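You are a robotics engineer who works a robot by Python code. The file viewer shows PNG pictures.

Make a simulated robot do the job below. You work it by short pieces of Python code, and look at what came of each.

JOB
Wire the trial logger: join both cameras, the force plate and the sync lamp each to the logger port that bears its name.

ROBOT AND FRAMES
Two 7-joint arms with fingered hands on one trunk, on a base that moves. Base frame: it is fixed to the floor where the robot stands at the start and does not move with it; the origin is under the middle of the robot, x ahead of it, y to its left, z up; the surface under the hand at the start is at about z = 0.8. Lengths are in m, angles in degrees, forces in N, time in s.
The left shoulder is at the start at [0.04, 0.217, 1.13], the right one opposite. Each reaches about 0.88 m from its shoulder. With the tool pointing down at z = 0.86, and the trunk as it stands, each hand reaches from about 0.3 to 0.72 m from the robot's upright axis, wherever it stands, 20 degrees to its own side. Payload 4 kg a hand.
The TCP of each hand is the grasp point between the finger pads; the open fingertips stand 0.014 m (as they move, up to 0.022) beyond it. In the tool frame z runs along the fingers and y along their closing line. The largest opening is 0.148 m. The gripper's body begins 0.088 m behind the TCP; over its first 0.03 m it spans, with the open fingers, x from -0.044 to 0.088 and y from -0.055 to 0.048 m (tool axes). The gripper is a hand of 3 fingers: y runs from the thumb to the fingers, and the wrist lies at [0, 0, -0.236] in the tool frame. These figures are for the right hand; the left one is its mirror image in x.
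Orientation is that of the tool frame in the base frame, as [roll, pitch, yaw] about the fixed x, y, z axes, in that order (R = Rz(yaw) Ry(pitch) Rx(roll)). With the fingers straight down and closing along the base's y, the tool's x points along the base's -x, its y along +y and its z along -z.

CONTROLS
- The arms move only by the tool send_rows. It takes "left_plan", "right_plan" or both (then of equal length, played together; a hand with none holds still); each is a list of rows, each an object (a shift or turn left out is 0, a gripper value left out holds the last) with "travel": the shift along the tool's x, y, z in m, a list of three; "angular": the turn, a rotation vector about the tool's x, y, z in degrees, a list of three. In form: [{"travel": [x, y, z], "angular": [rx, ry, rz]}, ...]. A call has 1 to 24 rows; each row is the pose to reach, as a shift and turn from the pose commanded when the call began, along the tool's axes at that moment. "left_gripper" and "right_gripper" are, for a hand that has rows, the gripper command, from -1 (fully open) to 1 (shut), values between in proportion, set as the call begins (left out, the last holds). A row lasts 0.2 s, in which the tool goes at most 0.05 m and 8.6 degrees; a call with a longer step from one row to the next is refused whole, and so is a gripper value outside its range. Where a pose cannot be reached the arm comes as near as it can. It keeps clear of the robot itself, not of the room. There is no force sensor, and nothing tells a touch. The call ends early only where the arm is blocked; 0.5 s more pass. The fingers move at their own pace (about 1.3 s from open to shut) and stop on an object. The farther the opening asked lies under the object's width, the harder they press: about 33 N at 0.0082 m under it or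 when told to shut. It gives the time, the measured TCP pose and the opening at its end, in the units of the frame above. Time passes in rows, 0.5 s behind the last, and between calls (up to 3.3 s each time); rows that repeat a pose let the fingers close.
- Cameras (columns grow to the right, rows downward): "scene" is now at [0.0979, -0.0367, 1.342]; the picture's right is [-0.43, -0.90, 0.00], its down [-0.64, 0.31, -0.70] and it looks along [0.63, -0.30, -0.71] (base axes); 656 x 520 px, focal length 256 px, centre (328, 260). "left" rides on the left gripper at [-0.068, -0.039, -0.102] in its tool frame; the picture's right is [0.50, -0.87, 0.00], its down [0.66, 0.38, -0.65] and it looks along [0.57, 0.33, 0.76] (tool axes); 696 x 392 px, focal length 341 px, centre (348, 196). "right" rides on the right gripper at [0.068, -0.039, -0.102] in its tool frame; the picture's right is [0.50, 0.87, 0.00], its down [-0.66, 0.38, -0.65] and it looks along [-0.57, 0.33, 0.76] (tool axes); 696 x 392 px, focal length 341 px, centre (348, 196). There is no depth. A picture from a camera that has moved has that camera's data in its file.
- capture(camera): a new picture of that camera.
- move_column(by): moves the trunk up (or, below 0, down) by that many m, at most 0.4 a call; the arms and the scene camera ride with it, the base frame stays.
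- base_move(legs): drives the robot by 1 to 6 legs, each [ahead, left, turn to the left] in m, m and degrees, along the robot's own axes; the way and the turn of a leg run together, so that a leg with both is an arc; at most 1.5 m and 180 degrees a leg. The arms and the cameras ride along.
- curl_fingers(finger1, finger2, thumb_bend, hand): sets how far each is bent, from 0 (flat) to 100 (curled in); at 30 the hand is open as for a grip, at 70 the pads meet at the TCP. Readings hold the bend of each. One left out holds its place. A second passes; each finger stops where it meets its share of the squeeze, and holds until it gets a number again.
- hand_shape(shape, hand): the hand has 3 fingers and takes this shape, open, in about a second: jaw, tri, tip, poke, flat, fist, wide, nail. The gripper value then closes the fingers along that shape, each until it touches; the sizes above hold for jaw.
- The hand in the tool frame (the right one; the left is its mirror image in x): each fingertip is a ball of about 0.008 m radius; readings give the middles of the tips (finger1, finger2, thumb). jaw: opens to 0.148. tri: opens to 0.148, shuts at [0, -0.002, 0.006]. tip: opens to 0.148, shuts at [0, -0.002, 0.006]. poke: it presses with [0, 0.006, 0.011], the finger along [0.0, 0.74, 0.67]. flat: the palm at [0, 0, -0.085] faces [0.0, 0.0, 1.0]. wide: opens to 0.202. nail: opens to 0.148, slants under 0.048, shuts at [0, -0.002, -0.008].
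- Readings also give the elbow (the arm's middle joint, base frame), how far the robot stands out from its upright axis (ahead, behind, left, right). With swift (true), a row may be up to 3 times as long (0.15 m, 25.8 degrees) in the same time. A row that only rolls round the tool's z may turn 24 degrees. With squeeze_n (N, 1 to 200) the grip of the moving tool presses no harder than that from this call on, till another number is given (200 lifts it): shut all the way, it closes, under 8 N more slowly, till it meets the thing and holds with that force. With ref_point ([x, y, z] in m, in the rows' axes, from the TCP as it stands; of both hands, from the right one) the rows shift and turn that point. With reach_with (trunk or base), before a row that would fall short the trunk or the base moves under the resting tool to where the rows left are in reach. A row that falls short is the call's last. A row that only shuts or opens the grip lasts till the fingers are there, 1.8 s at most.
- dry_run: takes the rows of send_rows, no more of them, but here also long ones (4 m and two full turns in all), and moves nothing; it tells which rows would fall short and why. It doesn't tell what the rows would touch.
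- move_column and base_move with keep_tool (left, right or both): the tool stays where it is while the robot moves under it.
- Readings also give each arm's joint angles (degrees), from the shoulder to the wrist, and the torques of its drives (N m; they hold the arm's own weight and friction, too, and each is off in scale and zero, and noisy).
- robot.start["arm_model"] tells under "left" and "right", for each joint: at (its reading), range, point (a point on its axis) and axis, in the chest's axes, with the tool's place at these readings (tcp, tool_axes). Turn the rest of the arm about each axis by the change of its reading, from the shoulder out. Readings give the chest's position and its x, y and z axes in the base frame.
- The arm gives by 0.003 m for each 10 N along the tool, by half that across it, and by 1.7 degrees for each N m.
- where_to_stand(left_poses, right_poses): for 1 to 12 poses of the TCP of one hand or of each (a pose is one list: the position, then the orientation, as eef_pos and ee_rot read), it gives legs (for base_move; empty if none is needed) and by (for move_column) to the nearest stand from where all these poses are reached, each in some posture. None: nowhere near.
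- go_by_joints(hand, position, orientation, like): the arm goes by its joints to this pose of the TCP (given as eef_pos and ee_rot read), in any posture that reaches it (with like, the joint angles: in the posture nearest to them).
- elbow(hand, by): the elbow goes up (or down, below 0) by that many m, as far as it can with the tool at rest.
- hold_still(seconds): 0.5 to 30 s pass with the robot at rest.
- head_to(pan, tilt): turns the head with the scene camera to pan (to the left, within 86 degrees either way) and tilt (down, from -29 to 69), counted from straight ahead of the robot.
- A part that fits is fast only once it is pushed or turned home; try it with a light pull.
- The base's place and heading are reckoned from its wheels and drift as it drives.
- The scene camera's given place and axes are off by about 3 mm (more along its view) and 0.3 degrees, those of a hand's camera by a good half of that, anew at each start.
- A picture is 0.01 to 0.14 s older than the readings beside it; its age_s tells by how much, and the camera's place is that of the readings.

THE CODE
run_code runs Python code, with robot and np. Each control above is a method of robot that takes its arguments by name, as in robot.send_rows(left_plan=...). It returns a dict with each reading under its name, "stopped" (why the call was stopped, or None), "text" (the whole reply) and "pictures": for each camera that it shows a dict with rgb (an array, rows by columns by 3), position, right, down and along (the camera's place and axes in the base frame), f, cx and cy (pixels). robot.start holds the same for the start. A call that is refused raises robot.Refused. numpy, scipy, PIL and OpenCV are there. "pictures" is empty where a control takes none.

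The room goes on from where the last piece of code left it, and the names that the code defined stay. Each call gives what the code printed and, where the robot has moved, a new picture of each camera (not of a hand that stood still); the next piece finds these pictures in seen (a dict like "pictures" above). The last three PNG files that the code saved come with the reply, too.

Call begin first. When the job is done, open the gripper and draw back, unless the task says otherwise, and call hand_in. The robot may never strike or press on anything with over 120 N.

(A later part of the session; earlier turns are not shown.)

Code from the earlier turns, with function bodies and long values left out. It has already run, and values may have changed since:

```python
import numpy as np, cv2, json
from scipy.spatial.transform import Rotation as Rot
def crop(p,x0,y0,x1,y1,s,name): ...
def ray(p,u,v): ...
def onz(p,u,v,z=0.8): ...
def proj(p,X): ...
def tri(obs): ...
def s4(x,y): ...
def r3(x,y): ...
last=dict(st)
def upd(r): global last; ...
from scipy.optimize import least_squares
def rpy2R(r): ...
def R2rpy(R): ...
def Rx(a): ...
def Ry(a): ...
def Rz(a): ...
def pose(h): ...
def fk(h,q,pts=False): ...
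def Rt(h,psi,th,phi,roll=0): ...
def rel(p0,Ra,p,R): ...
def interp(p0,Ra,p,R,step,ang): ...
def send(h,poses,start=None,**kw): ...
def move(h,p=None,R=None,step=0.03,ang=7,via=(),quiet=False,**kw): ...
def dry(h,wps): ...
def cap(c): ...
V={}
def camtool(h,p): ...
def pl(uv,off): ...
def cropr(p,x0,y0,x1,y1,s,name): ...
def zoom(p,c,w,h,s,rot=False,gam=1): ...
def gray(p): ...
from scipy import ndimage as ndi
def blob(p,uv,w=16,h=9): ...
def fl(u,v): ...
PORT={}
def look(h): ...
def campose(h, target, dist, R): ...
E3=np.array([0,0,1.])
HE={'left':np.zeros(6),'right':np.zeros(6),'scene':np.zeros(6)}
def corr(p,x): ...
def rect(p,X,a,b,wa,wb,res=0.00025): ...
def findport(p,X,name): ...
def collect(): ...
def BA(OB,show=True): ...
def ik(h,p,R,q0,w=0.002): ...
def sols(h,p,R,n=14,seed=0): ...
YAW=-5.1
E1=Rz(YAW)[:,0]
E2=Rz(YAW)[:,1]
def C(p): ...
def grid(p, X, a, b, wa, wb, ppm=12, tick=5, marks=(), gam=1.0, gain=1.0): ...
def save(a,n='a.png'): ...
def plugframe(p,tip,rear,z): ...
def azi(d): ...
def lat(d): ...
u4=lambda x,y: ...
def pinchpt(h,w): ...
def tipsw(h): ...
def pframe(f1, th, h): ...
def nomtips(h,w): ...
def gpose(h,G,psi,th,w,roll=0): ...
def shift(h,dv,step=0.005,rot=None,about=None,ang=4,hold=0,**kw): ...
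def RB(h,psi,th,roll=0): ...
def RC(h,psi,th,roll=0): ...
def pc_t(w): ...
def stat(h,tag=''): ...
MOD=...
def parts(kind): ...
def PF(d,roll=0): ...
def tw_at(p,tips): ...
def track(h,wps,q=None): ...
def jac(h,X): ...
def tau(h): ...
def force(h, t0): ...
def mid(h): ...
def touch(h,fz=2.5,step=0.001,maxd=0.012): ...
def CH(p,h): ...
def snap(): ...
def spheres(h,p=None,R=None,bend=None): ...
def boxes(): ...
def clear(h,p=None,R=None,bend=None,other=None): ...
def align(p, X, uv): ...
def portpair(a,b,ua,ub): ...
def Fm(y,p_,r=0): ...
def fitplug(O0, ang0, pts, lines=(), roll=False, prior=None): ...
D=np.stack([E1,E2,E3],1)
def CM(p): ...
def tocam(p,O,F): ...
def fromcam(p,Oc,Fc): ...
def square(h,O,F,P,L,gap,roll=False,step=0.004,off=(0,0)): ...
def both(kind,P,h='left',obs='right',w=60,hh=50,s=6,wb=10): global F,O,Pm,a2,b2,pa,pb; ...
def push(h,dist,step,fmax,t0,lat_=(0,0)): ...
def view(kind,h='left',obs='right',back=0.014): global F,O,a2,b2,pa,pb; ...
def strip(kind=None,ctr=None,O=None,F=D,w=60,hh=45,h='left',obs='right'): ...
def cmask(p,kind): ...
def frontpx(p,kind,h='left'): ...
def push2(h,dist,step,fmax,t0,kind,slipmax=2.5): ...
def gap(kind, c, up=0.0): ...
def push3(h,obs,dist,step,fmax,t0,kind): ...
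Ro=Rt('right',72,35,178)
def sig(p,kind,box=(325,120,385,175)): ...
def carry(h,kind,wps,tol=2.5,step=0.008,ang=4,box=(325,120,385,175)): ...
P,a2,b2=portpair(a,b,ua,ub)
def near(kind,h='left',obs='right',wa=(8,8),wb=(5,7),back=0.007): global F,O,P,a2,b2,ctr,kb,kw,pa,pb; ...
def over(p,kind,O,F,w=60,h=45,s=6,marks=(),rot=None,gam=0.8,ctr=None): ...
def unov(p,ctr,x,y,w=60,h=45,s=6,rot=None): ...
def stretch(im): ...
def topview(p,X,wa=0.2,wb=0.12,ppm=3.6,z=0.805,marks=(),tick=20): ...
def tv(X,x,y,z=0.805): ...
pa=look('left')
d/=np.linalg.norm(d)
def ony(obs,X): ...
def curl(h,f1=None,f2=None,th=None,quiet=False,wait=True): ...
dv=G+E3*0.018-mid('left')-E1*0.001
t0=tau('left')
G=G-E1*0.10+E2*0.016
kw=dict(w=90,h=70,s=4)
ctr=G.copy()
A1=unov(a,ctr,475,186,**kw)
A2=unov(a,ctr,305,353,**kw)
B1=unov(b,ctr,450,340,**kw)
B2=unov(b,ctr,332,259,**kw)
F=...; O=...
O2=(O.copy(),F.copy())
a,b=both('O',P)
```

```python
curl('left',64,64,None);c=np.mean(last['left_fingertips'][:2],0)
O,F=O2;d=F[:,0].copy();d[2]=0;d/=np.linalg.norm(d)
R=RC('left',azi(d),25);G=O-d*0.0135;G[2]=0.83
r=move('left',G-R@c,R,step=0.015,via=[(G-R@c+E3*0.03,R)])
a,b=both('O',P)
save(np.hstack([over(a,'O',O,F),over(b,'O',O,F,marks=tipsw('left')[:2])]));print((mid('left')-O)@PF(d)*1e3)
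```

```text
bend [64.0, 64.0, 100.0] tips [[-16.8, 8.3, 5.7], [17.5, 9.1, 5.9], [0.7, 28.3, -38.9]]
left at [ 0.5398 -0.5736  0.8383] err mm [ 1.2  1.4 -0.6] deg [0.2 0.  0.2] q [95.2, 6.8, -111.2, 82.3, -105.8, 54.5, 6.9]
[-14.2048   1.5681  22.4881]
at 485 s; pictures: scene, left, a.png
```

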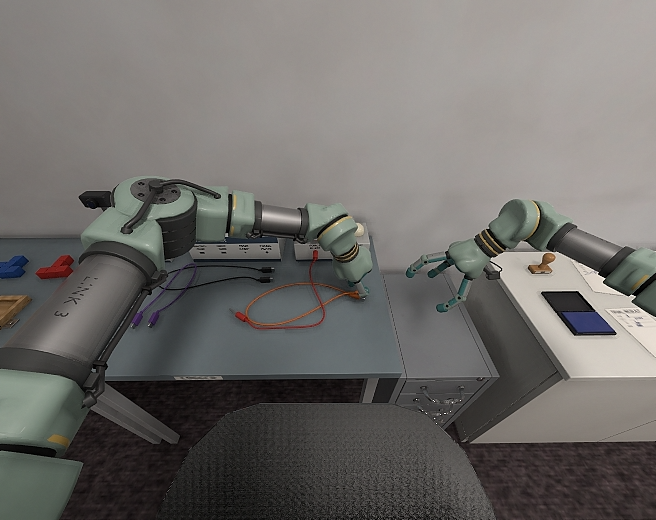

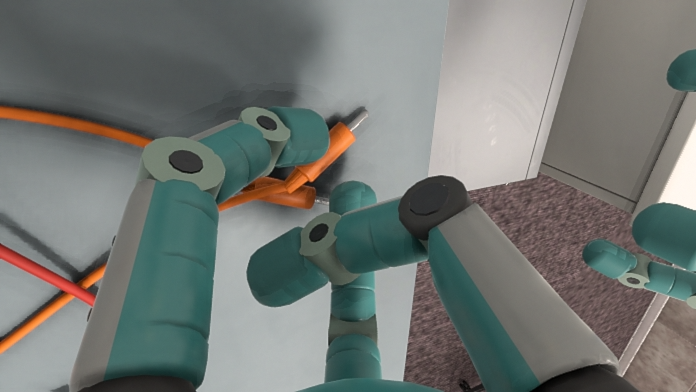

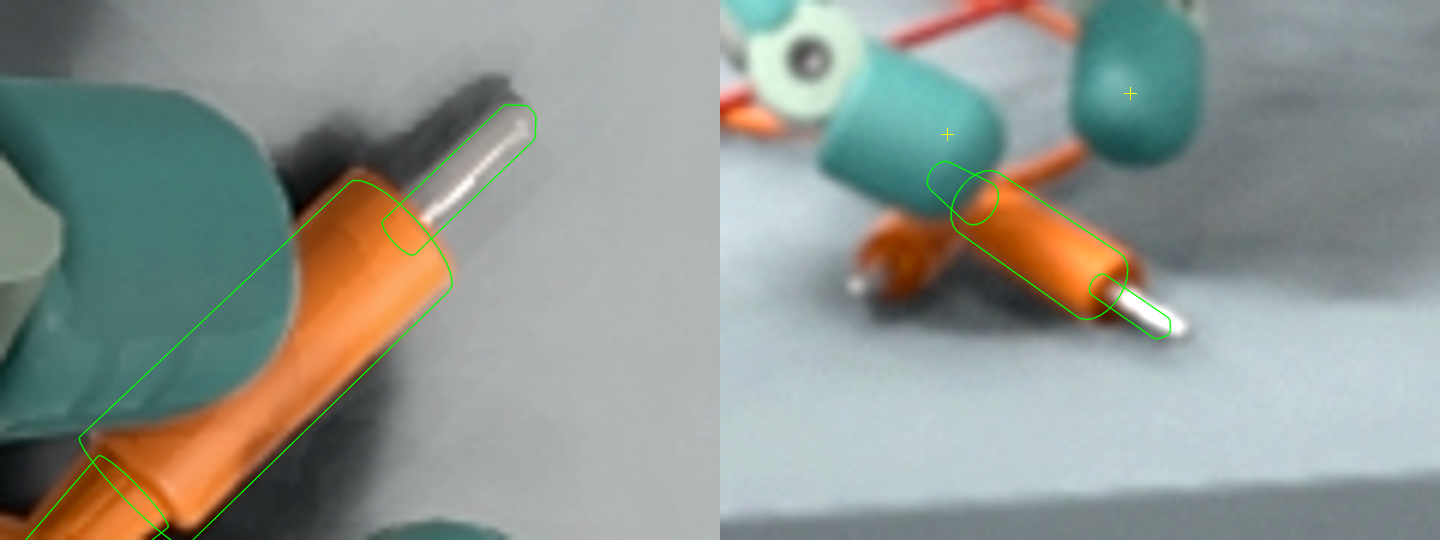

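```python
shift('left',-lat(d)*0.0006+d*0.0005-E3*0.012,step=0.004,squeeze_n=18);t0=tau('left')
for i in range(7):
    shift('left',[0,0,-0.0018]);F_=force('left',t0);print(np.round((tipsw('left')[:2,2]-0.801)*1e3,1),np.round(F_,1))
    if F_[2]>2.2:break
seq=[];snap()
curl('left',76,76,None);snap();print(np.round(force('left',t0),1))
shift('left',[0,0,0.008],step=0.008);snap()
shift('left',[0,0,0.012],step=0.008);snap()
strip(ctr=O-d*0.008+E3*0.008,w=46,hh=46)
```

```text
[13.5 12.9] [-0.   0.1  0. ]
[9.3 8.8] [ 0.1 -0.2 -0.1]
[9.6 9. ] [ 0.9 -0.7 -0.5]
[9.6 9.1] [-0.8 -0.5  4.7]
 tip z [10.6 10.1 41.8] tips [[-16.8, 8.3, 5.7], [16.6, 9.7, 5.7], [0.7, 28.2, -37.8]] tau [16.9, 0.28, 3.78, -0.88, -0.19, 0.07, -0.06]
bend [71.0, 67.0, 100.0] tips [[-7.0, 1.8, 3.5], [12.9, 5.1, 4.4], [-0.3, 26.8, -41.5]]
 tip z [12.9 10.6 43.2] tips [[-7.0, 1.8, 3.5], [12.9, 5.1, 4.4], [-0.3, 26.8, -41.5]] tau [19.2, 0.01, 5.61, -0.2, -0.13, -0.26, 0.01]
[ 0.6 -0.3 -0.4]
 tip z [20.5 18.2 50.7] tips [[-7.0, 1.8, 3.5], [12.9, 5.1, 4.4], [-0.3, 26.8, -41.5]] tau [20.11, 0.95, 6.08, -0.02, -0.06, -0.18, 0.0]
 tip z [32.7 30.4 62.2] tips [[-7.0, 1.8, 3.5], [12.9, 5.1, 4.4], [0.0, 27.1, -40.8]] tau [19.62, 0.31, 5.73, -0.67, -0.12, -0.28, -0.05]
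at 493 s; pictures: scene, a.png
```

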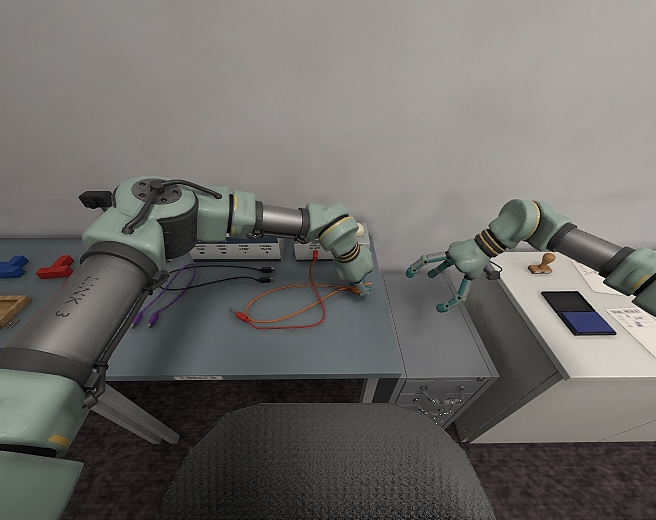

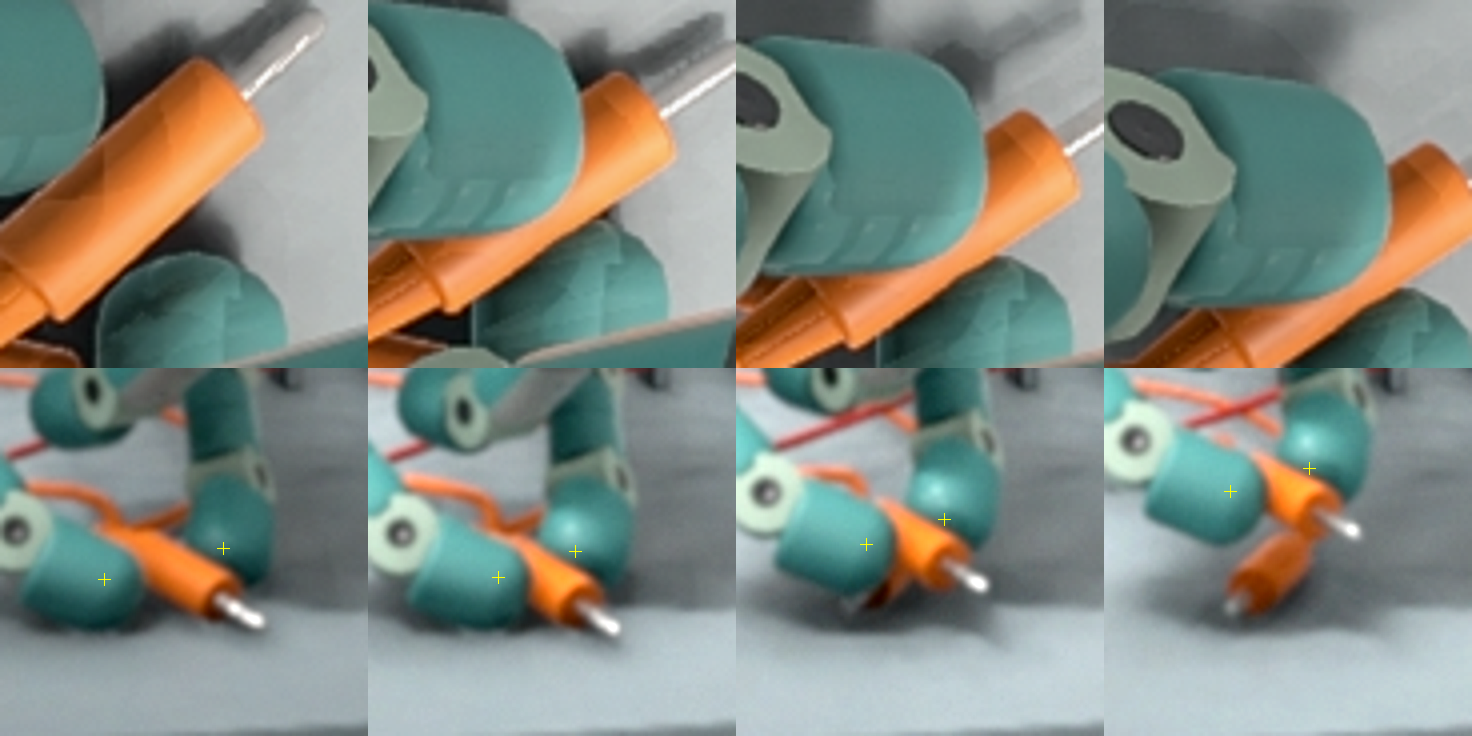

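```python
a,b=both('O',P);m=mid('left');ctr=m+d*0.008;kw=dict(w=60,h=45,s=6);kb=dict(w=40,h=30,s=9)
tw=tipsw('left')[:2]
save(np.hstack([over(a,None,m,F,ctr=ctr,marks=tw,**kw),over(b,None,m,F,ctr=ctr,marks=tw,**kb)]));stat('left')
```

```text
tip z [32.8 30.5 63.5] tips [[-7.0, 1.8, 3.5], [12.9, 5.1, 4.4], [0.6, 26.3, -41.8]] tau [19.22, -0.02, 5.67, -0.34, -0.11, -0.21, 0.0]
at 494 s; pictures: scene, a.png
```

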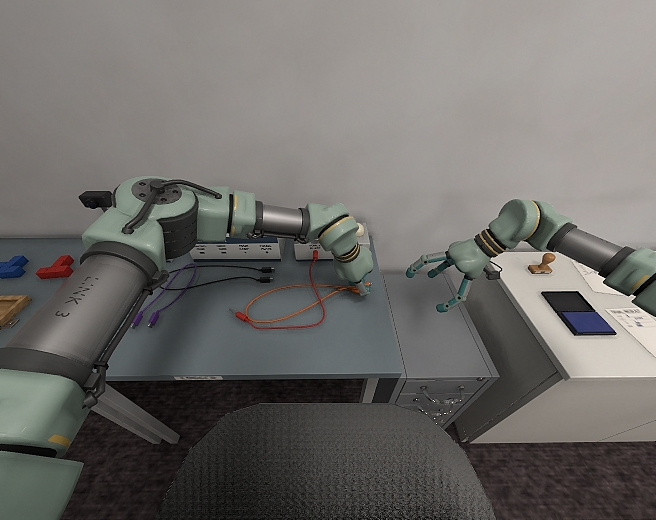

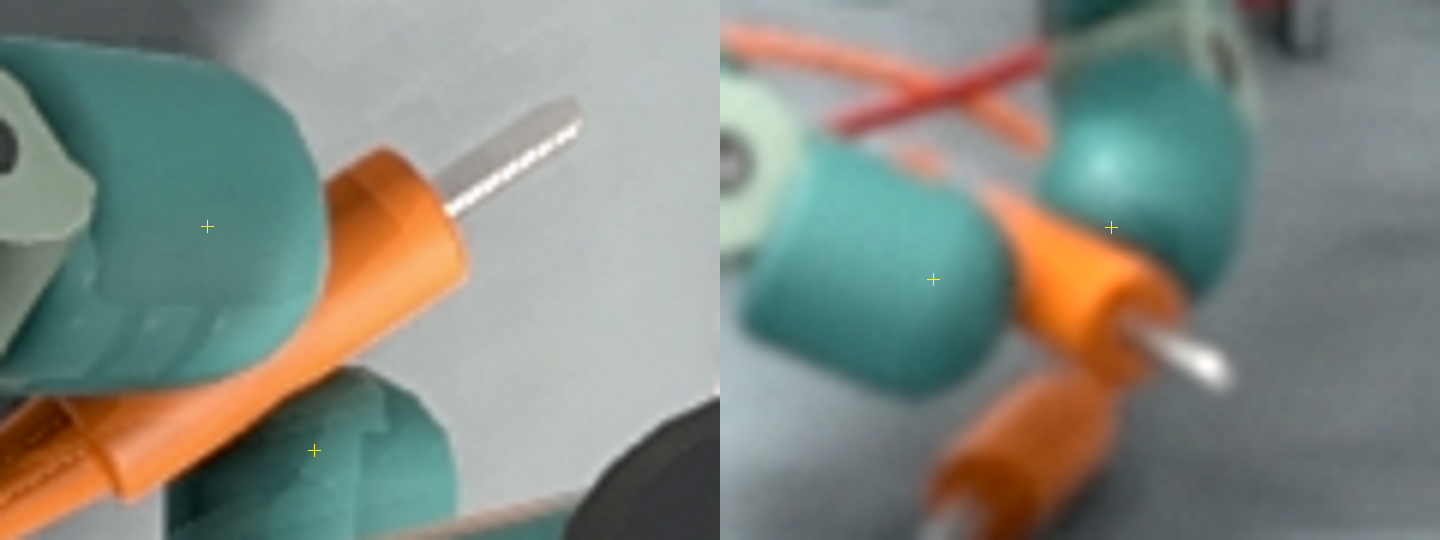

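```python
A1=unov(a,ctr,566,118,**kw);A2=unov(a,ctr,60,462,**kw);B1=unov(b,ctr,493,371,**kb);B2=unov(b,ctr,416,330,**kb)
O,F=fitplug(m+d*0.013,np.array([-65,-8,0.]),[(*A1,[0.013,0,0]),(*B1,[0.013,0,0]),(*B2,[0,0,0])],[(*A2,(0,0))])
print('pinch in plug',(mid('left')-O)@F*1e3)
HAND=tocam(a,O,F)
def goal(h,O,F,P,gapO,Fg=None):
    # hand pose that puts the plug frame at P - gapO*E1 with axes Fg
    p0,Ra=pose(h);Fg=D if Fg is None else Fg;Q=Fg@F.T
    return P-E1*gapO+Q@(p0-O),Q@Ra
def carry2(h,kind,pg,Rg,n=5,arc=0.0,**kw):
    p0,Ra=pose(h);c=np.mean(last[h+'_fingertips'][:2],0);m0=p0+Ra@c;m1=pg+Rg@c;rv=Rot.from_matrix(Rg@Ra.T).as_rotvec()
    return carry(h,kind,[(m0+(m1-m0)*t+E3*arc*np.sin(np.pi*t),Rot.from_rotvec(rv*t).as_matrix()@Ra) for t in np.linspace(0,1,n+1)[1:]],**kw)
P=PORT['SL']=np.array([0.6604,-0.5815,0.8398])
pg,Rg=goal('left',O,F,P,0.0145+0.015);print(clear('left',pg,Rg),clear('left',pg+E1*0.0295,Rg),Rg[:,2]@D)
po=P-0.07*E1-0.125*E2+[0,0,0.012]
r=move('right',po,Ro,step=0.02)
print(carry2('left','O',pg,Rg,n=4,tol=4))
near('O',back=0.014)
```

```text
res [ 0.5 -2.   2.2 -0.3  2.2  1.3  0.3] yaw,pitch,roll [-67.   -9.6   0. ]
pinch in plug [-15.0083  -1.1372   0.7839]
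{'desk': 25, 'SL': 35, 'other': 64} {'desk': 25, 'SL': 5, 'other': 75} [ 0.5604  0.0724 -0.825 ]
right at [ 0.5796 -0.6982  0.8486] err mm [ 0.   1.6 -3.2] deg [0.2 0.  0.3] q [76.6, 43.7, -79.6, 72.5, -94.0, 75.4, 49.5]
  at [ 0.555 -0.576  0.834] sig [-0.2  0.2  4. ] open 19.7
  at [ 0.576 -0.577  0.835] sig [  0.   -0.1 -19. ] open 19.7
  at [ 0.594 -0.577  0.838] sig [ -0.1  -0.2 -23. ] open 19.7
  at [ 0.616 -0.578  0.839] sig [ -0.1  -0.3 -26. ] open 19.7
True
port not found None [316.4142 217.0633]
tip rel port [-15.1   2.2  -1.1] rot [-0.   0.1 -0.2]
at 502 s; pictures: scene, right, left, a.png
```

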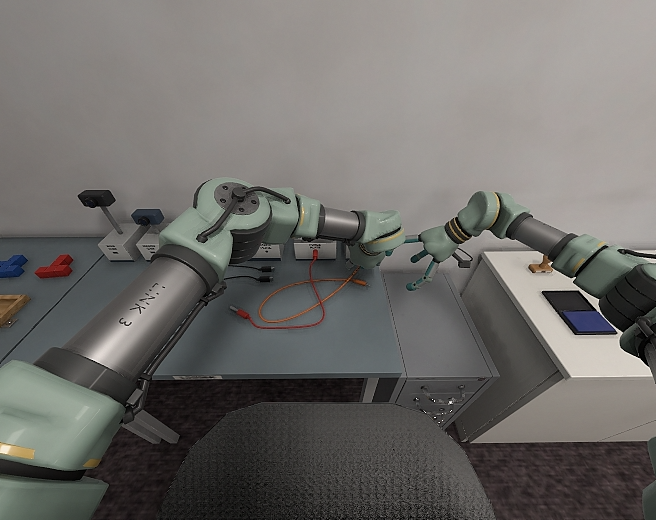

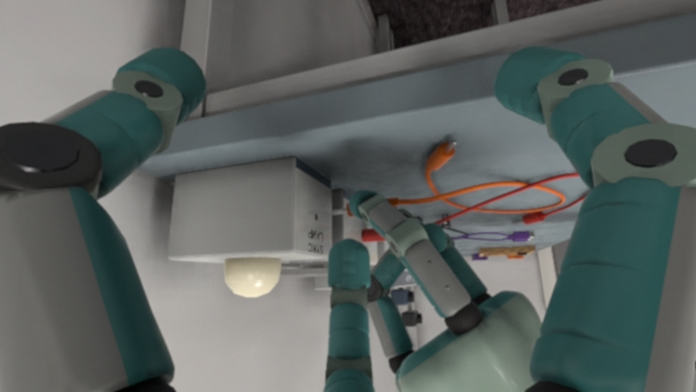

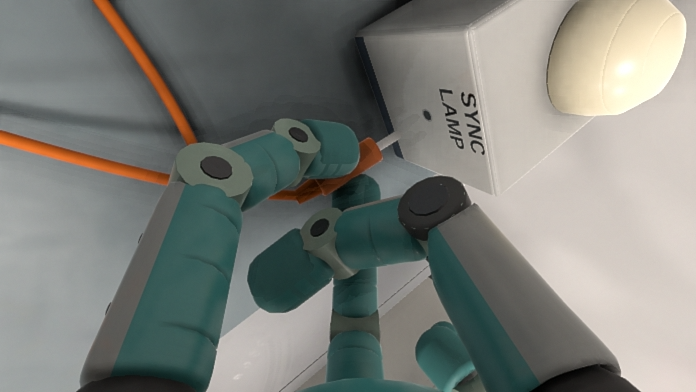

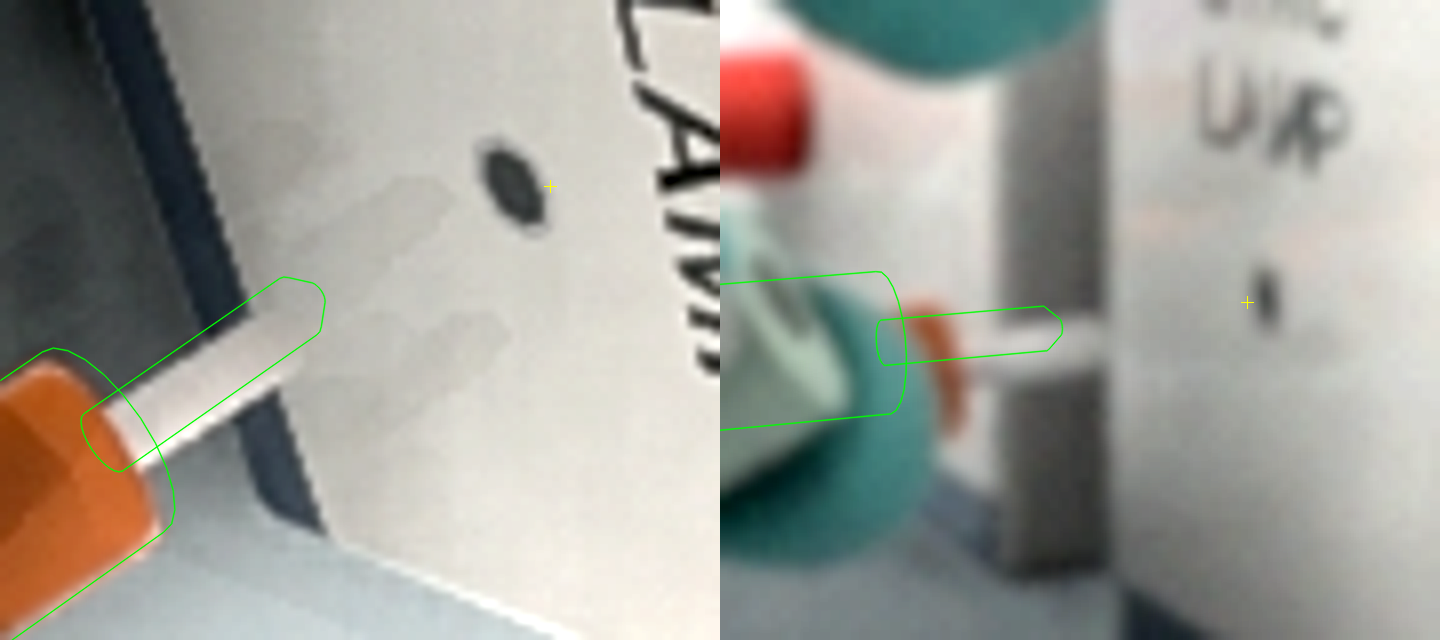

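```python
def soft(p,kind):
    im=np.asarray(p['rgb']).astype(float);r_,g_,b_=im[...,0],im[...,1],im[...,2]
    if kind in 'RO': s=np.clip(r_-np.maximum(b_,g_) if kind=='R' else r_-b_,0,None)*ndi.binary_dilation(cmask(p,kind),iterations=3)
    elif kind=='P': s=np.clip((b_+r_)/2-g_,0,None)*ndi.binary_dilation(cmask(p,kind),iterations=3)
    return s/np.maximum(ndi.maximum_filter(s,7),12)
def teal(p):
    hsv=cv2.cvtColor(np.asarray(p['rgb']).astype(np.uint8),cv2.COLOR_RGB2HSV).astype(int)
    return (hsv[...,0]>70)&(hsv[...,0]<95)&(hsv[...,1]>60)
def outline(p,kind,mk,O,F,rad=5):
    s=soft(p,kind);c=proj(p,O-F[:,0]*0.015);u0,v0=max(0,int(c[0])-70),max(0,int(c[1])-70)
    sub=cv2.resize(s[v0:v0+140,u0:u0+140],None,fx=4,fy=4,interpolation=cv2.INTER_LINEAR)
    cs,_=cv2.findContours((sub>0.5).astype(np.uint8),cv2.RETR_LIST,cv2.CHAIN_APPROX_NONE)
    pts=(np.vstack([c_[:,0] for c_ in cs])[::5]+.5)/4+[u0,v0]
    dt=ndi.distance_transform_edt(~teal(p));ii=np.clip(pts.astype(int),0,[695,391]);pts=pts[dt[ii[:,1],ii[:,0]]>4]
    return pts[np.abs(sdist(p,mk,O,F,pts))<rad]
def sdist(p,mk,O,F,pts):
    out=[]
    for P_ in (parts(mk)[0],parts(mk)[2]):
        h_=cv2.convexHull(proj(p,P_@F.T+O).astype(np.float32),returnPoints=False)[:,0];H=proj(p,P_@F.T+O)[h_]
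        A=H;B=np.roll(H,-1,0);E=B-A;t=np.clip(((pts[:,None]-A)*E).sum(-1)/((E*E).sum(-1)+1e-9),0,1)
        dd=np.linalg.norm(pts[:,None]-A-t[...,None]*E,axis=-1).min(1)
        cr=E[:,0]*(pts[:,None,1]-A[:,1])-E[:,1]*(pts[:,None,0]-A[:,0]);ins=(cr>=0).all(1)|(cr<=0).all(1)
        out.append(np.where(ins,-dd,dd))
    return np.minimum(*out)
def angs(F):
    e=Rot.from_matrix(Rz(-YAW)@F).as_euler('ZYX',degrees=True);return np.array([e[0],-e[1],e[2]])
def autofit(cams,kind,O,F,pts=(),lines=(),wts=None,rads=(7,3,2),roll=None):
    mk='U' if kind in 'PB' else kind;roll=(mk=='U') if roll is None else roll;O0=O.copy();a0=angs(F);x=np.r_[0,0,0,a0];wts=wts or [1]*len(cams)
    for rad in rads:
        OL=[outline(c,kind,mk,O,F,rad) if kind!='B' else np.zeros((0,2)) for c in cams]
        def f(x):
            O_=O0+x[:3]*1e-3;F_=Fm(*x[3:6]);r=[w*sdist(c,mk,O_,F_,o) for c,o,w in zip(cams,OL,wts) if len(o)]
            for cam,u,v,X in pts: r.append(2*(proj(cam,O_+F_@np.array(X))-[u,v]))
            for cam,u,v,yz in lines:
                A=proj(cam,O_+F_@np.r_[0,yz]);B=proj(cam,O_+F_@np.r_[0.01,yz]);n=(B-A)/np.linalg.norm(B-A);r.append([3*(n[0]*(v-A[1])-n[1]*(u-A[0]))])
            r.append((x[3:]-a0)*[0.05,0.05,0.05 if roll else 3]);r.append(x[:3]*0.03)
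            return np.concatenate(r)
        s=least_squares(f,x,loss='soft_l1',f_scale=0.6);x=s.x;O=O0+x[:3]*1e-3;F=Fm(*x[3:6])
    print('n',[len(o) for o in OL],'med',[round(float(np.median(np.abs(sdist(c,mk,O,F,o)))),2) for c,o in zip(cams,OL) if len(o)],'shift',np.round(x[:3]@D,1),'yaw,pitch,roll',np.round(x[3:],1))
    return O,F
def show(kind,wa=64,wb=45,back=0.008):
    global kw,kb,ctr
    kw=dict(w=wa,h=int(wa*.78),s=int(384/wa));kb=dict(w=wb,h=int(kw['h']*kw['s']/int(384/wb)),s=int(384/wb));ctr=O-F[:,0]*back
    A,B=over(a2,kind,O,F,marks=[P],ctr=ctr,**kw),over(b2,kind,O,F,marks=[P],ctr=ctr,**kb);n=min(len(A),len(B));save(np.hstack([A[:n],B[:n]]))
    print('tip rel port',np.round((O+F[:,0]*MOD[kind]['L']-P)@D*1e3,1),'ypr',np.round(angs(F),1),'pinch in plug',np.round((mid(pa['hand'])-O)@F*1e3,1))
a,b=a2,b2
ua=blob(pa,unov(a,ctr,512,186,**kw)[1:],8,8);ub=blob(pb,proj(b,P),6,7)
L1=unov(a,ctr,255,363,**kw)[1:];L2=unov(b,ctr,340,349,**kb)[1:]
P,a2,b2=portpair(a,b,ua,ub)
O,F=autofit([a2,b2],'O',O+E1*0.001-E3*0.001-E2*0.001,F,lines=[(a2,*L1,(0,0)),(b2,*L2,(0,0))]);show('O')
```

```text
port [ 0.6606 -0.5816  0.839 ] [array([ 3.7, -0.3]), array([ 1.5, -1.3])]
n [79, 25] med [0.37, 0.55] shift [ 0.8 -1.9 -1.7] yaw,pitch,roll [-0.9  4.  -0. ]
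tip rel port [-13.6  -0.8  -2. ] ypr [-0.9  4.  -0. ] pinch in plug [-16.4  -0.3   4.3]
at 502 s; pictures: a.png
```

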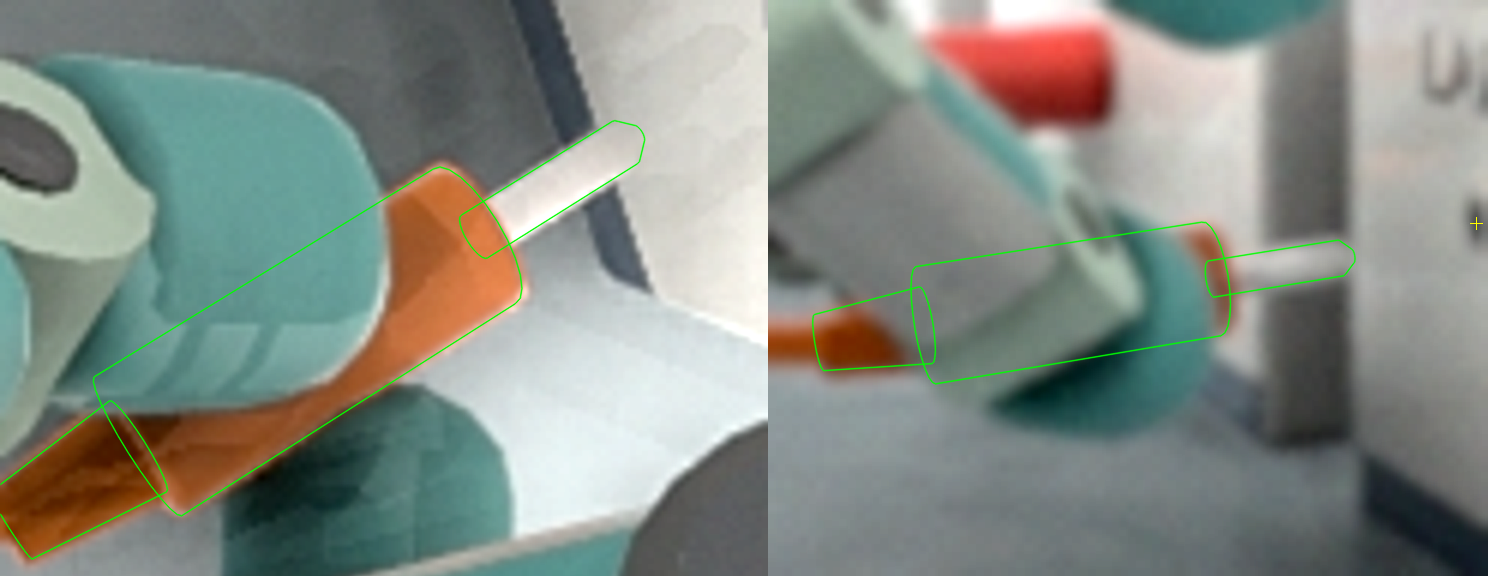

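```python
CTN={}
for h,sx in(('left',-1),('right',1)):
    ps=[p for p in V.values() if p.get('hand')==h and 'eef' in p]
    Cm=np.mean([p['eef'][1].T@CM(p) for p in ps],0);U_,_,Wt=np.linalg.svd(Cm);Cm=U_@Wt
    pos=np.mean([p['eef'][1].T@(p['position']-p['eef'][0]) for p in ps],0);print(h,pos)
    CTN[h]=corr(dict(position=np.array([sx*0.068,-0.039,-0.102]),right=Cm[:,0],down=Cm[:,1],along=Cm[:,2],f=341.2,cx=348.,cy=196.),HE[h])
def inhand(h='left'):
    Ot,Ft=fromcam(CTN[h],*HAND);return np.round((np.array(last[h+'_fingertips'][:2])-Ot)@Ft*1e3,1).tolist()
def findu(p,c,X,w,h):
    u=blob(p,proj(c,X),w,h)
    if u is None: u=blob(p,proj(c,X),w+4,h+4)
    return u
def near(kind,h='left',obs='right',wa=(9,9),wb=(5,7),fit=True,**fk_):
    global pa,pb,a2,b2,O,F,P,HAND
    mk='U' if kind in 'PB' else kind
    a,b=both(kind,P,h,obs)
    ua=findu(pa,a,P,*wa);ub=findu(pb,b,P,*wb)
    if ua is None or ub is None: print('port not found',ua,ub);a2,b2=a,b
    else: P,a2,b2=portpair(a,b,ua,ub)
    O,F=fromcam(a2,*HAND)
    if fit: O,F=autofit([a2,b2],kind,O,F,rads=(4,2),**fk_);HAND=tocam(a2,O,F)
    show(mk,back=-0.003 if mk!='R' else -0.015);print('tips in plug',inhand(h))
HAND=tocam(a2,O,F);print(inhand())
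square('left',O,F,P,0.0145,0.0035)
near('O')
```

```text
left [-0.0678 -0.0388 -0.1034]
right [ 0.0675 -0.0388 -0.1021]
[[-16.6, 9.7, 7.5], [-16.0, -9.7, 4.2]]
move [10.1  0.8  2. ] rot [0.  4.  0.9]
port [ 0.6602 -0.5822  0.8396] [array([ 3.7, -0.2]), array([ 1.6, -1.2])]
n [83, 24] med [0.33, 0.67] shift [-0.5  1.6  2.7] yaw,pitch,roll [ 3.   6.  -0.3]
tip rel port [-4.7  1.7  4.8] ypr [ 3.   6.  -0.3] pinch in plug [-15.5  -1.6   2.1]
tips in plug [[-15.0, 9.1, 6.4], [-15.8, -10.4, 3.2]]
at 504 s; pictures: scene, left, a.png
```

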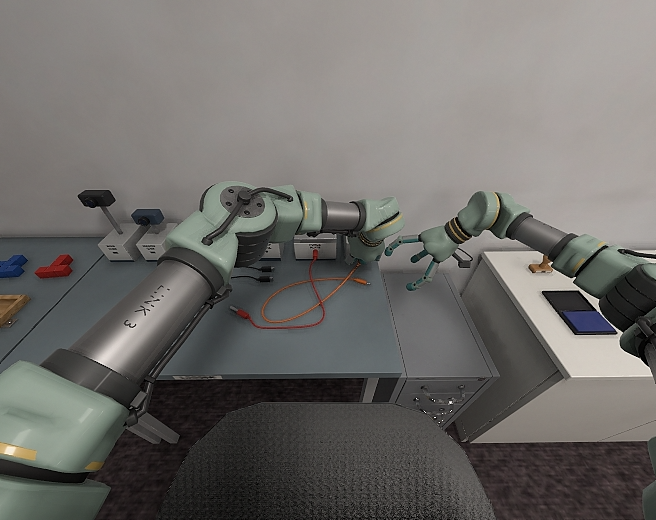

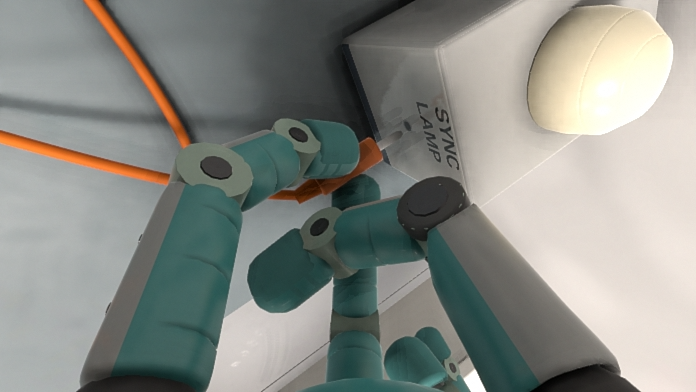

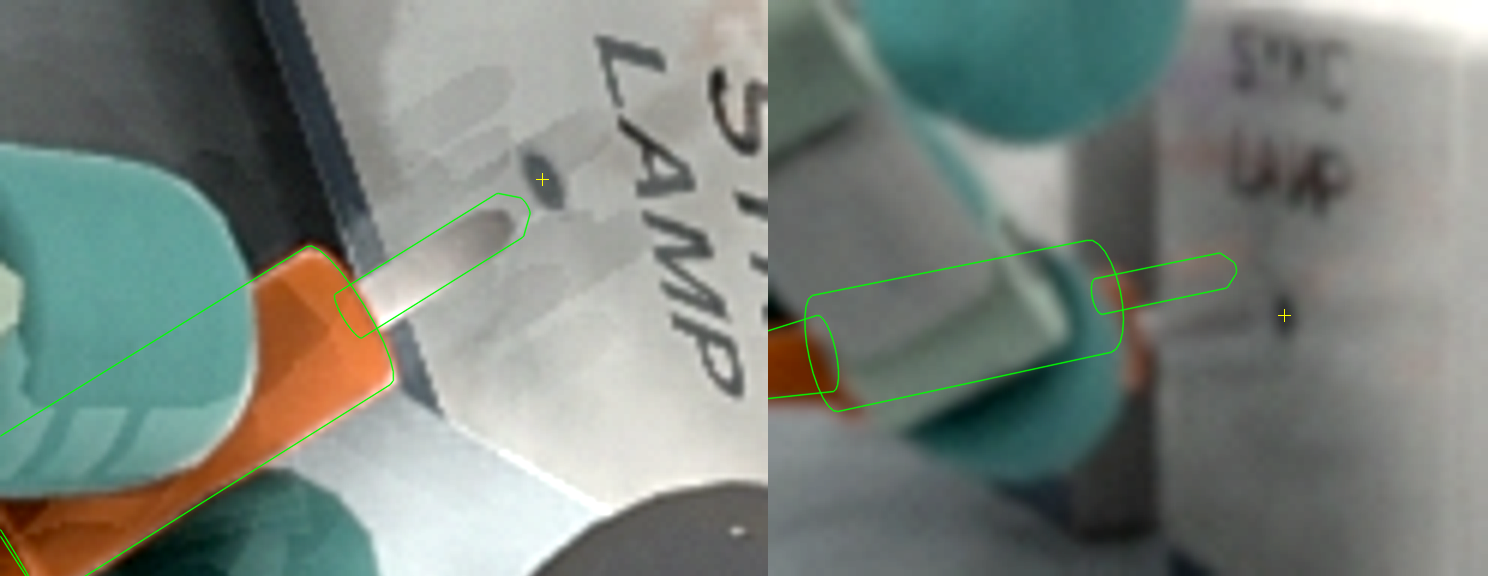

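```python
O,F=autofit([a2],'O',O-E3*0.003,Fm(0,0),lines=[(b2,*unov(b2,ctr,1240-768,323,**kb)[1:],(0,0)),(b2,*unov(b2,ctr,1145-768,335,**kb)[1:],(0,0)),(b2,*unov(b2,ctr,10,369,**kb)[1:],(0,0))])
HAND=tocam(a2,O,F);print(inhand(),(O+F[:,0]*0.0145-P)@D*1e3)
shift('left',-E1*0.03,step=0.005)
shift('right',-E2*0.02-E1*0.04,step=0.02)
O,F=fromcam(C(look('left')),*HAND)
pg,Rg=goal('left',O,F,np.array([0.575,-0.545,0.835]),0,Fm(-65,0))
print(clear('left',pg,Rg));print(carry2('left','O',pg,Rg,n=3,tol=4))
a,b=both('O',P);X0=np.array([0.55,-0.52,0.803]);save(topview(a,X0,0.13,0.09,5.5,z=0.803,tick=10))
```

```text
n [82] med [0.37] shift [ 0.9 -2.1 -0.5] yaw,pitch,roll [-0.3  0.4 -0. ]
[[-16.9, 10.3, 8.3], [-16.4, -9.2, 5.1]] [-3.639  -1.1784 -0.0929]
{'desk': 25, 'FP': 65, 'other': 117}
  at [ 0.587 -0.561  0.843] sig [-0.1 -0.1 -3. ] open 19.7
  at [ 0.581 -0.547  0.839] sig [-0.3  1.6 73. ] open 19.7
  at [ 0.572 -0.529  0.84 ] sig [ -0.7 -14.  361. ] open 21.0
False
at 513 s; pictures: scene, right, left, a.png
```

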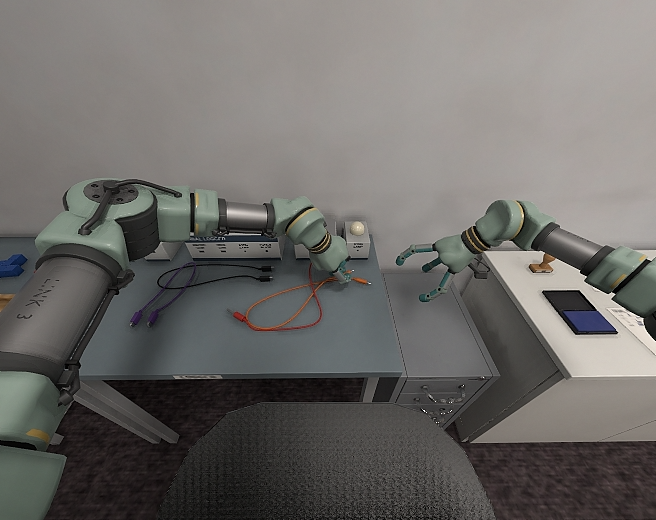

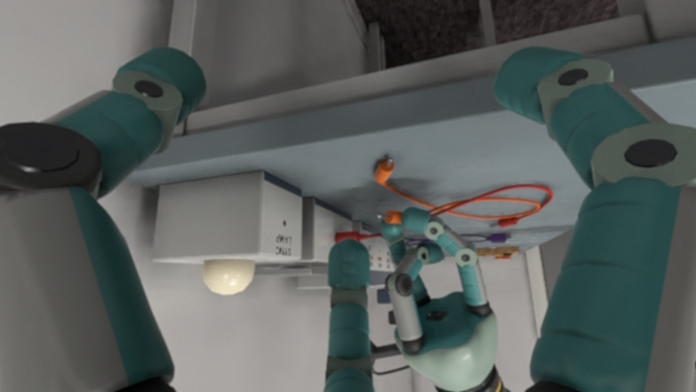

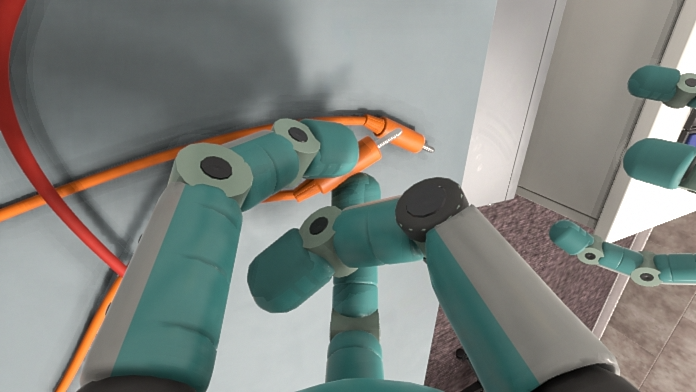

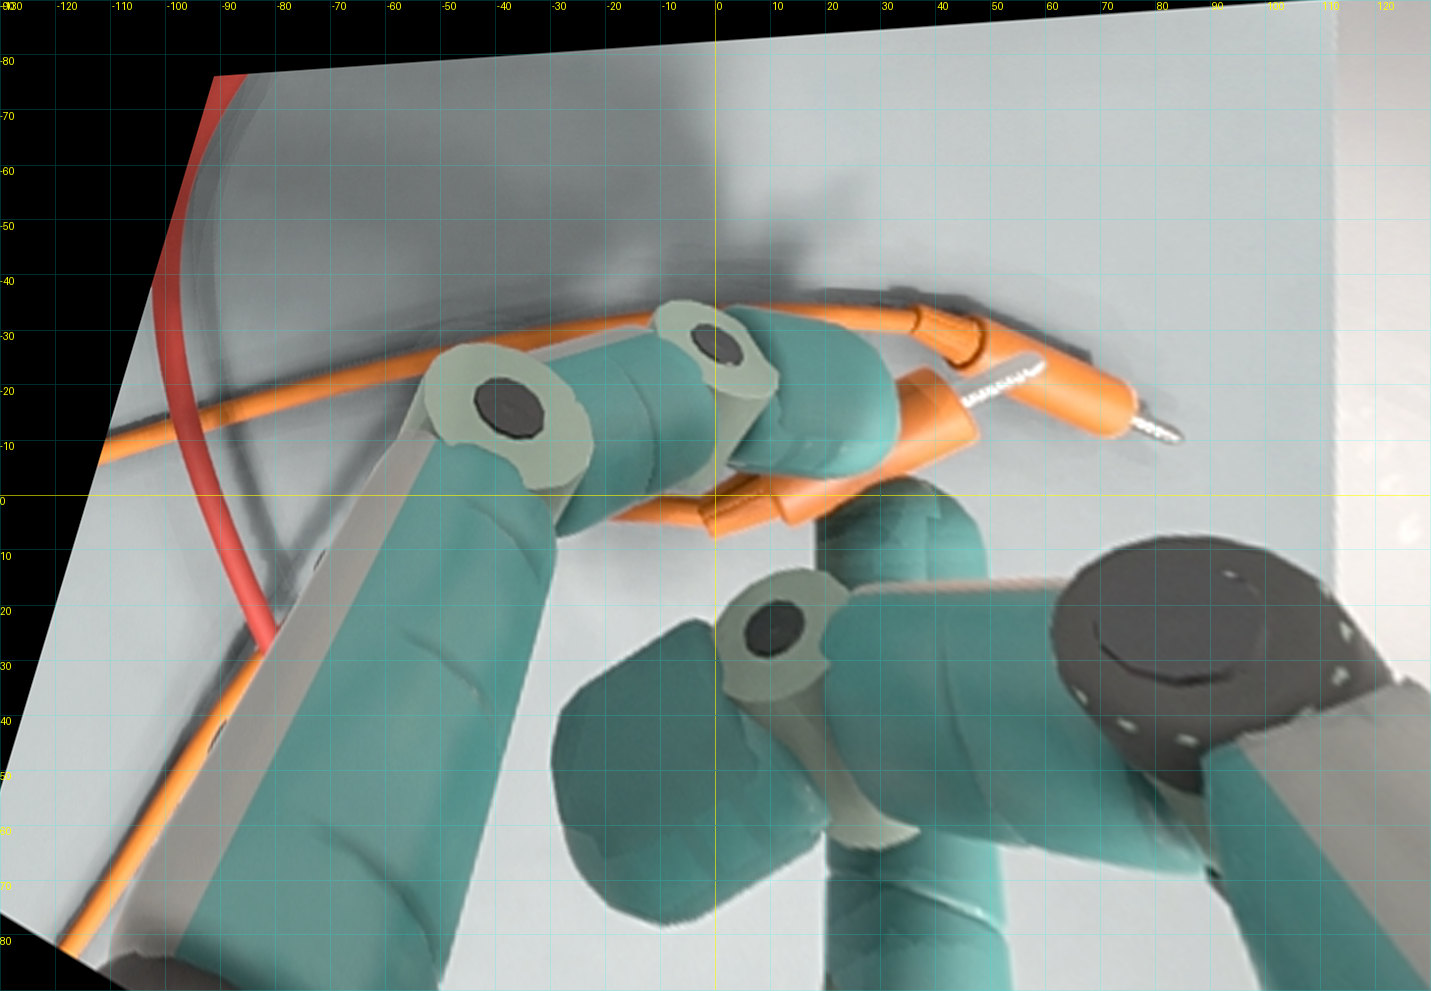

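```python
S0=tv(X0,-5,-31.5,0.803);O,F=fromcam(a,*HAND);Gp=O-F[:,0]*0.0165
dv=S0-Gp;dv[2]=0.8165-Gp[2];shift('left',dv,step=0.004)
r=move('right',[0.615,-0.655,0.848],Rt('right',112,35,178),step=0.02) if clear('right',np.array([0.615,-0.655,0.848]),Rt('right',112,35,178))['SL']>8 else move('right',[0.585,-0.655,0.848],Rt('right',100,35,178),step=0.02)
print(clear('right'))
a,b=both('O',P);O,F=fromcam(a,*HAND);Gp=O-F[:,0]*0.0165;print((Gp-S0)@D*1e3)
cab=[S0+Rz(YAW-88)[:,0]*s for s in(-0.04,-0.02,0,0.02,0.035)]
save(np.hstack([over(a,'O',O,F,marks=cab,w=90,h=68,s=4),over(b,'O',O,F,marks=cab+list(tipsw('left')[:2]),w=45,h=34,s=8)]))
```

```text
right at [ 0.6054 -0.6632  0.8486] err mm [-9.6 -8.2  0.6] deg [ 0.1 -0.4 -6.4] q [84.0, 13.3, -94.0, 12.2, -90.6, 114.5, -24.4]
{'desk': 12, 'SL': 49, 'other': 72}
[-1.045  -0.0599 12.8812]
at 517 s; pictures: scene, right, left, a.png
```

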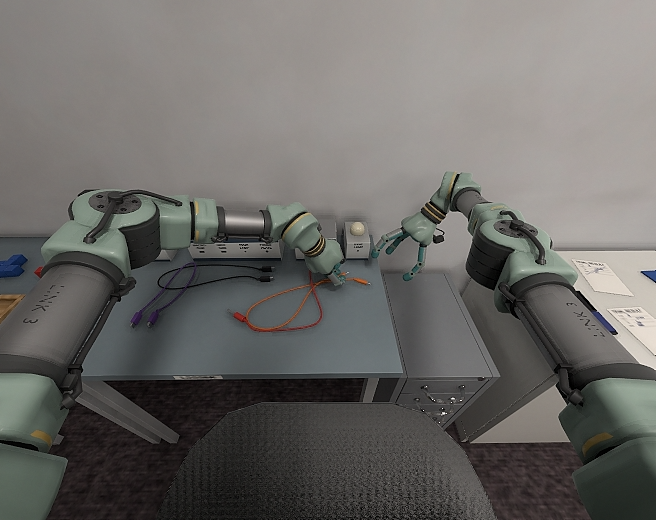

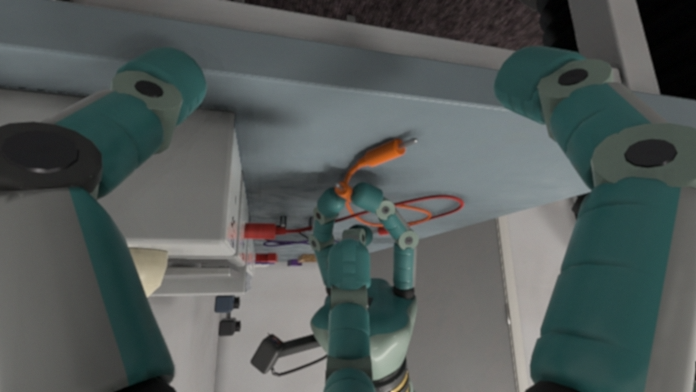

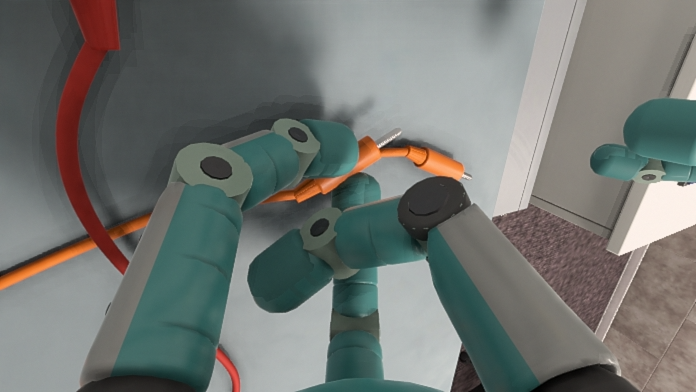

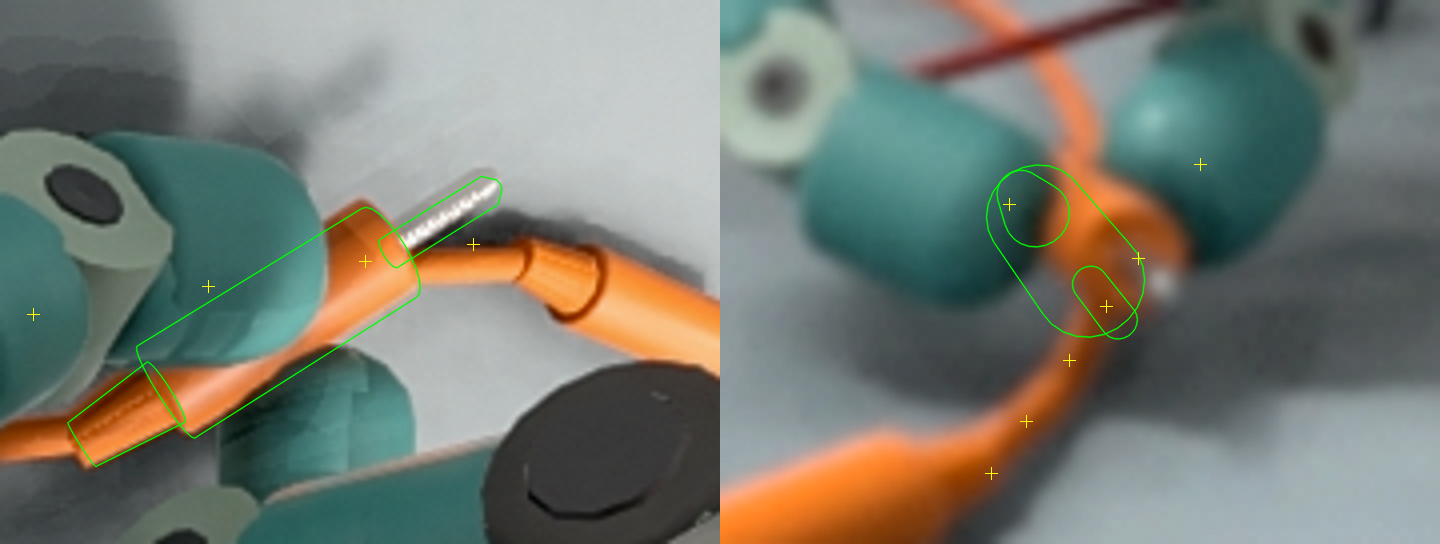

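```python
d=F[:,0].copy();d[2]=0;d/=np.linalg.norm(d)
shift('left',-lat(d)*0.0012-E3*0.004,step=0.002);t0=tau('left');seq=[]
for i in range(7):
    shift('left',[0,0,-0.0018]);F_=force('left',t0);print(np.round((tipsw('left')[:2,2]-0.801)*1e3,1),np.round(F_,1),'open %.1f'%(1e3*np.linalg.norm(np.diff(last['left_fingertips'][:2],axis=0))))
    if i in(1,): snap()
    if F_[2]>8:break
snap()
shift('left',[0,0,0.014],step=0.004);snap()
strip(ctr=S0+d*0.008+E3*0.012,w=46,hh=40)
```

```text
[17.2 14.8] [ 0.1  0.3 -0. ] open 21.0
[15.2 12.8] [ 0.4 -0.2  0.4] open 21.0
 tip z [16.2 13.8 42.2] tips [[-8.6, 2.1, 3.0], [12.1, 5.0, 4.7], [0.0, 26.5, -41.1]] tau [19.31, 0.6, 5.32, -0.42, -0.01, -0.24, -0.07]
[14.  11.9] [ 0.5 -0.8  1.2] open 20.7
[14.9 12.6] [-0.4 -0.6  4.2] open 19.5
[13.4 11.6] [ 1.4 -1.   3.5] open 17.9
[10.6 10.1] [-0.2  0.3  4.8] open 19.1
[10.3 10.9] [-0.7  1.6  7.8] open 19.4
 tip z [11.3 11.9 36. ] tips [[-8.3, 0.4, 3.0], [11.0, 1.7, 2.1], [-0.6, 27.8, -41.5]] tau [15.98, -0.4, 2.86, 0.49, -0.03, 0.15, 0.02]
 tip z [19.7 19.3 46.8] tips [[-7.7, 1.7, 3.9], [11.4, 3.5, 3.9], [0.2, 26.8, -41.9]] tau [20.16, -0.13, 6.0, 0.09, -0.22, -0.3, 0.05]
at 524 s; pictures: scene, left, a.png
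```

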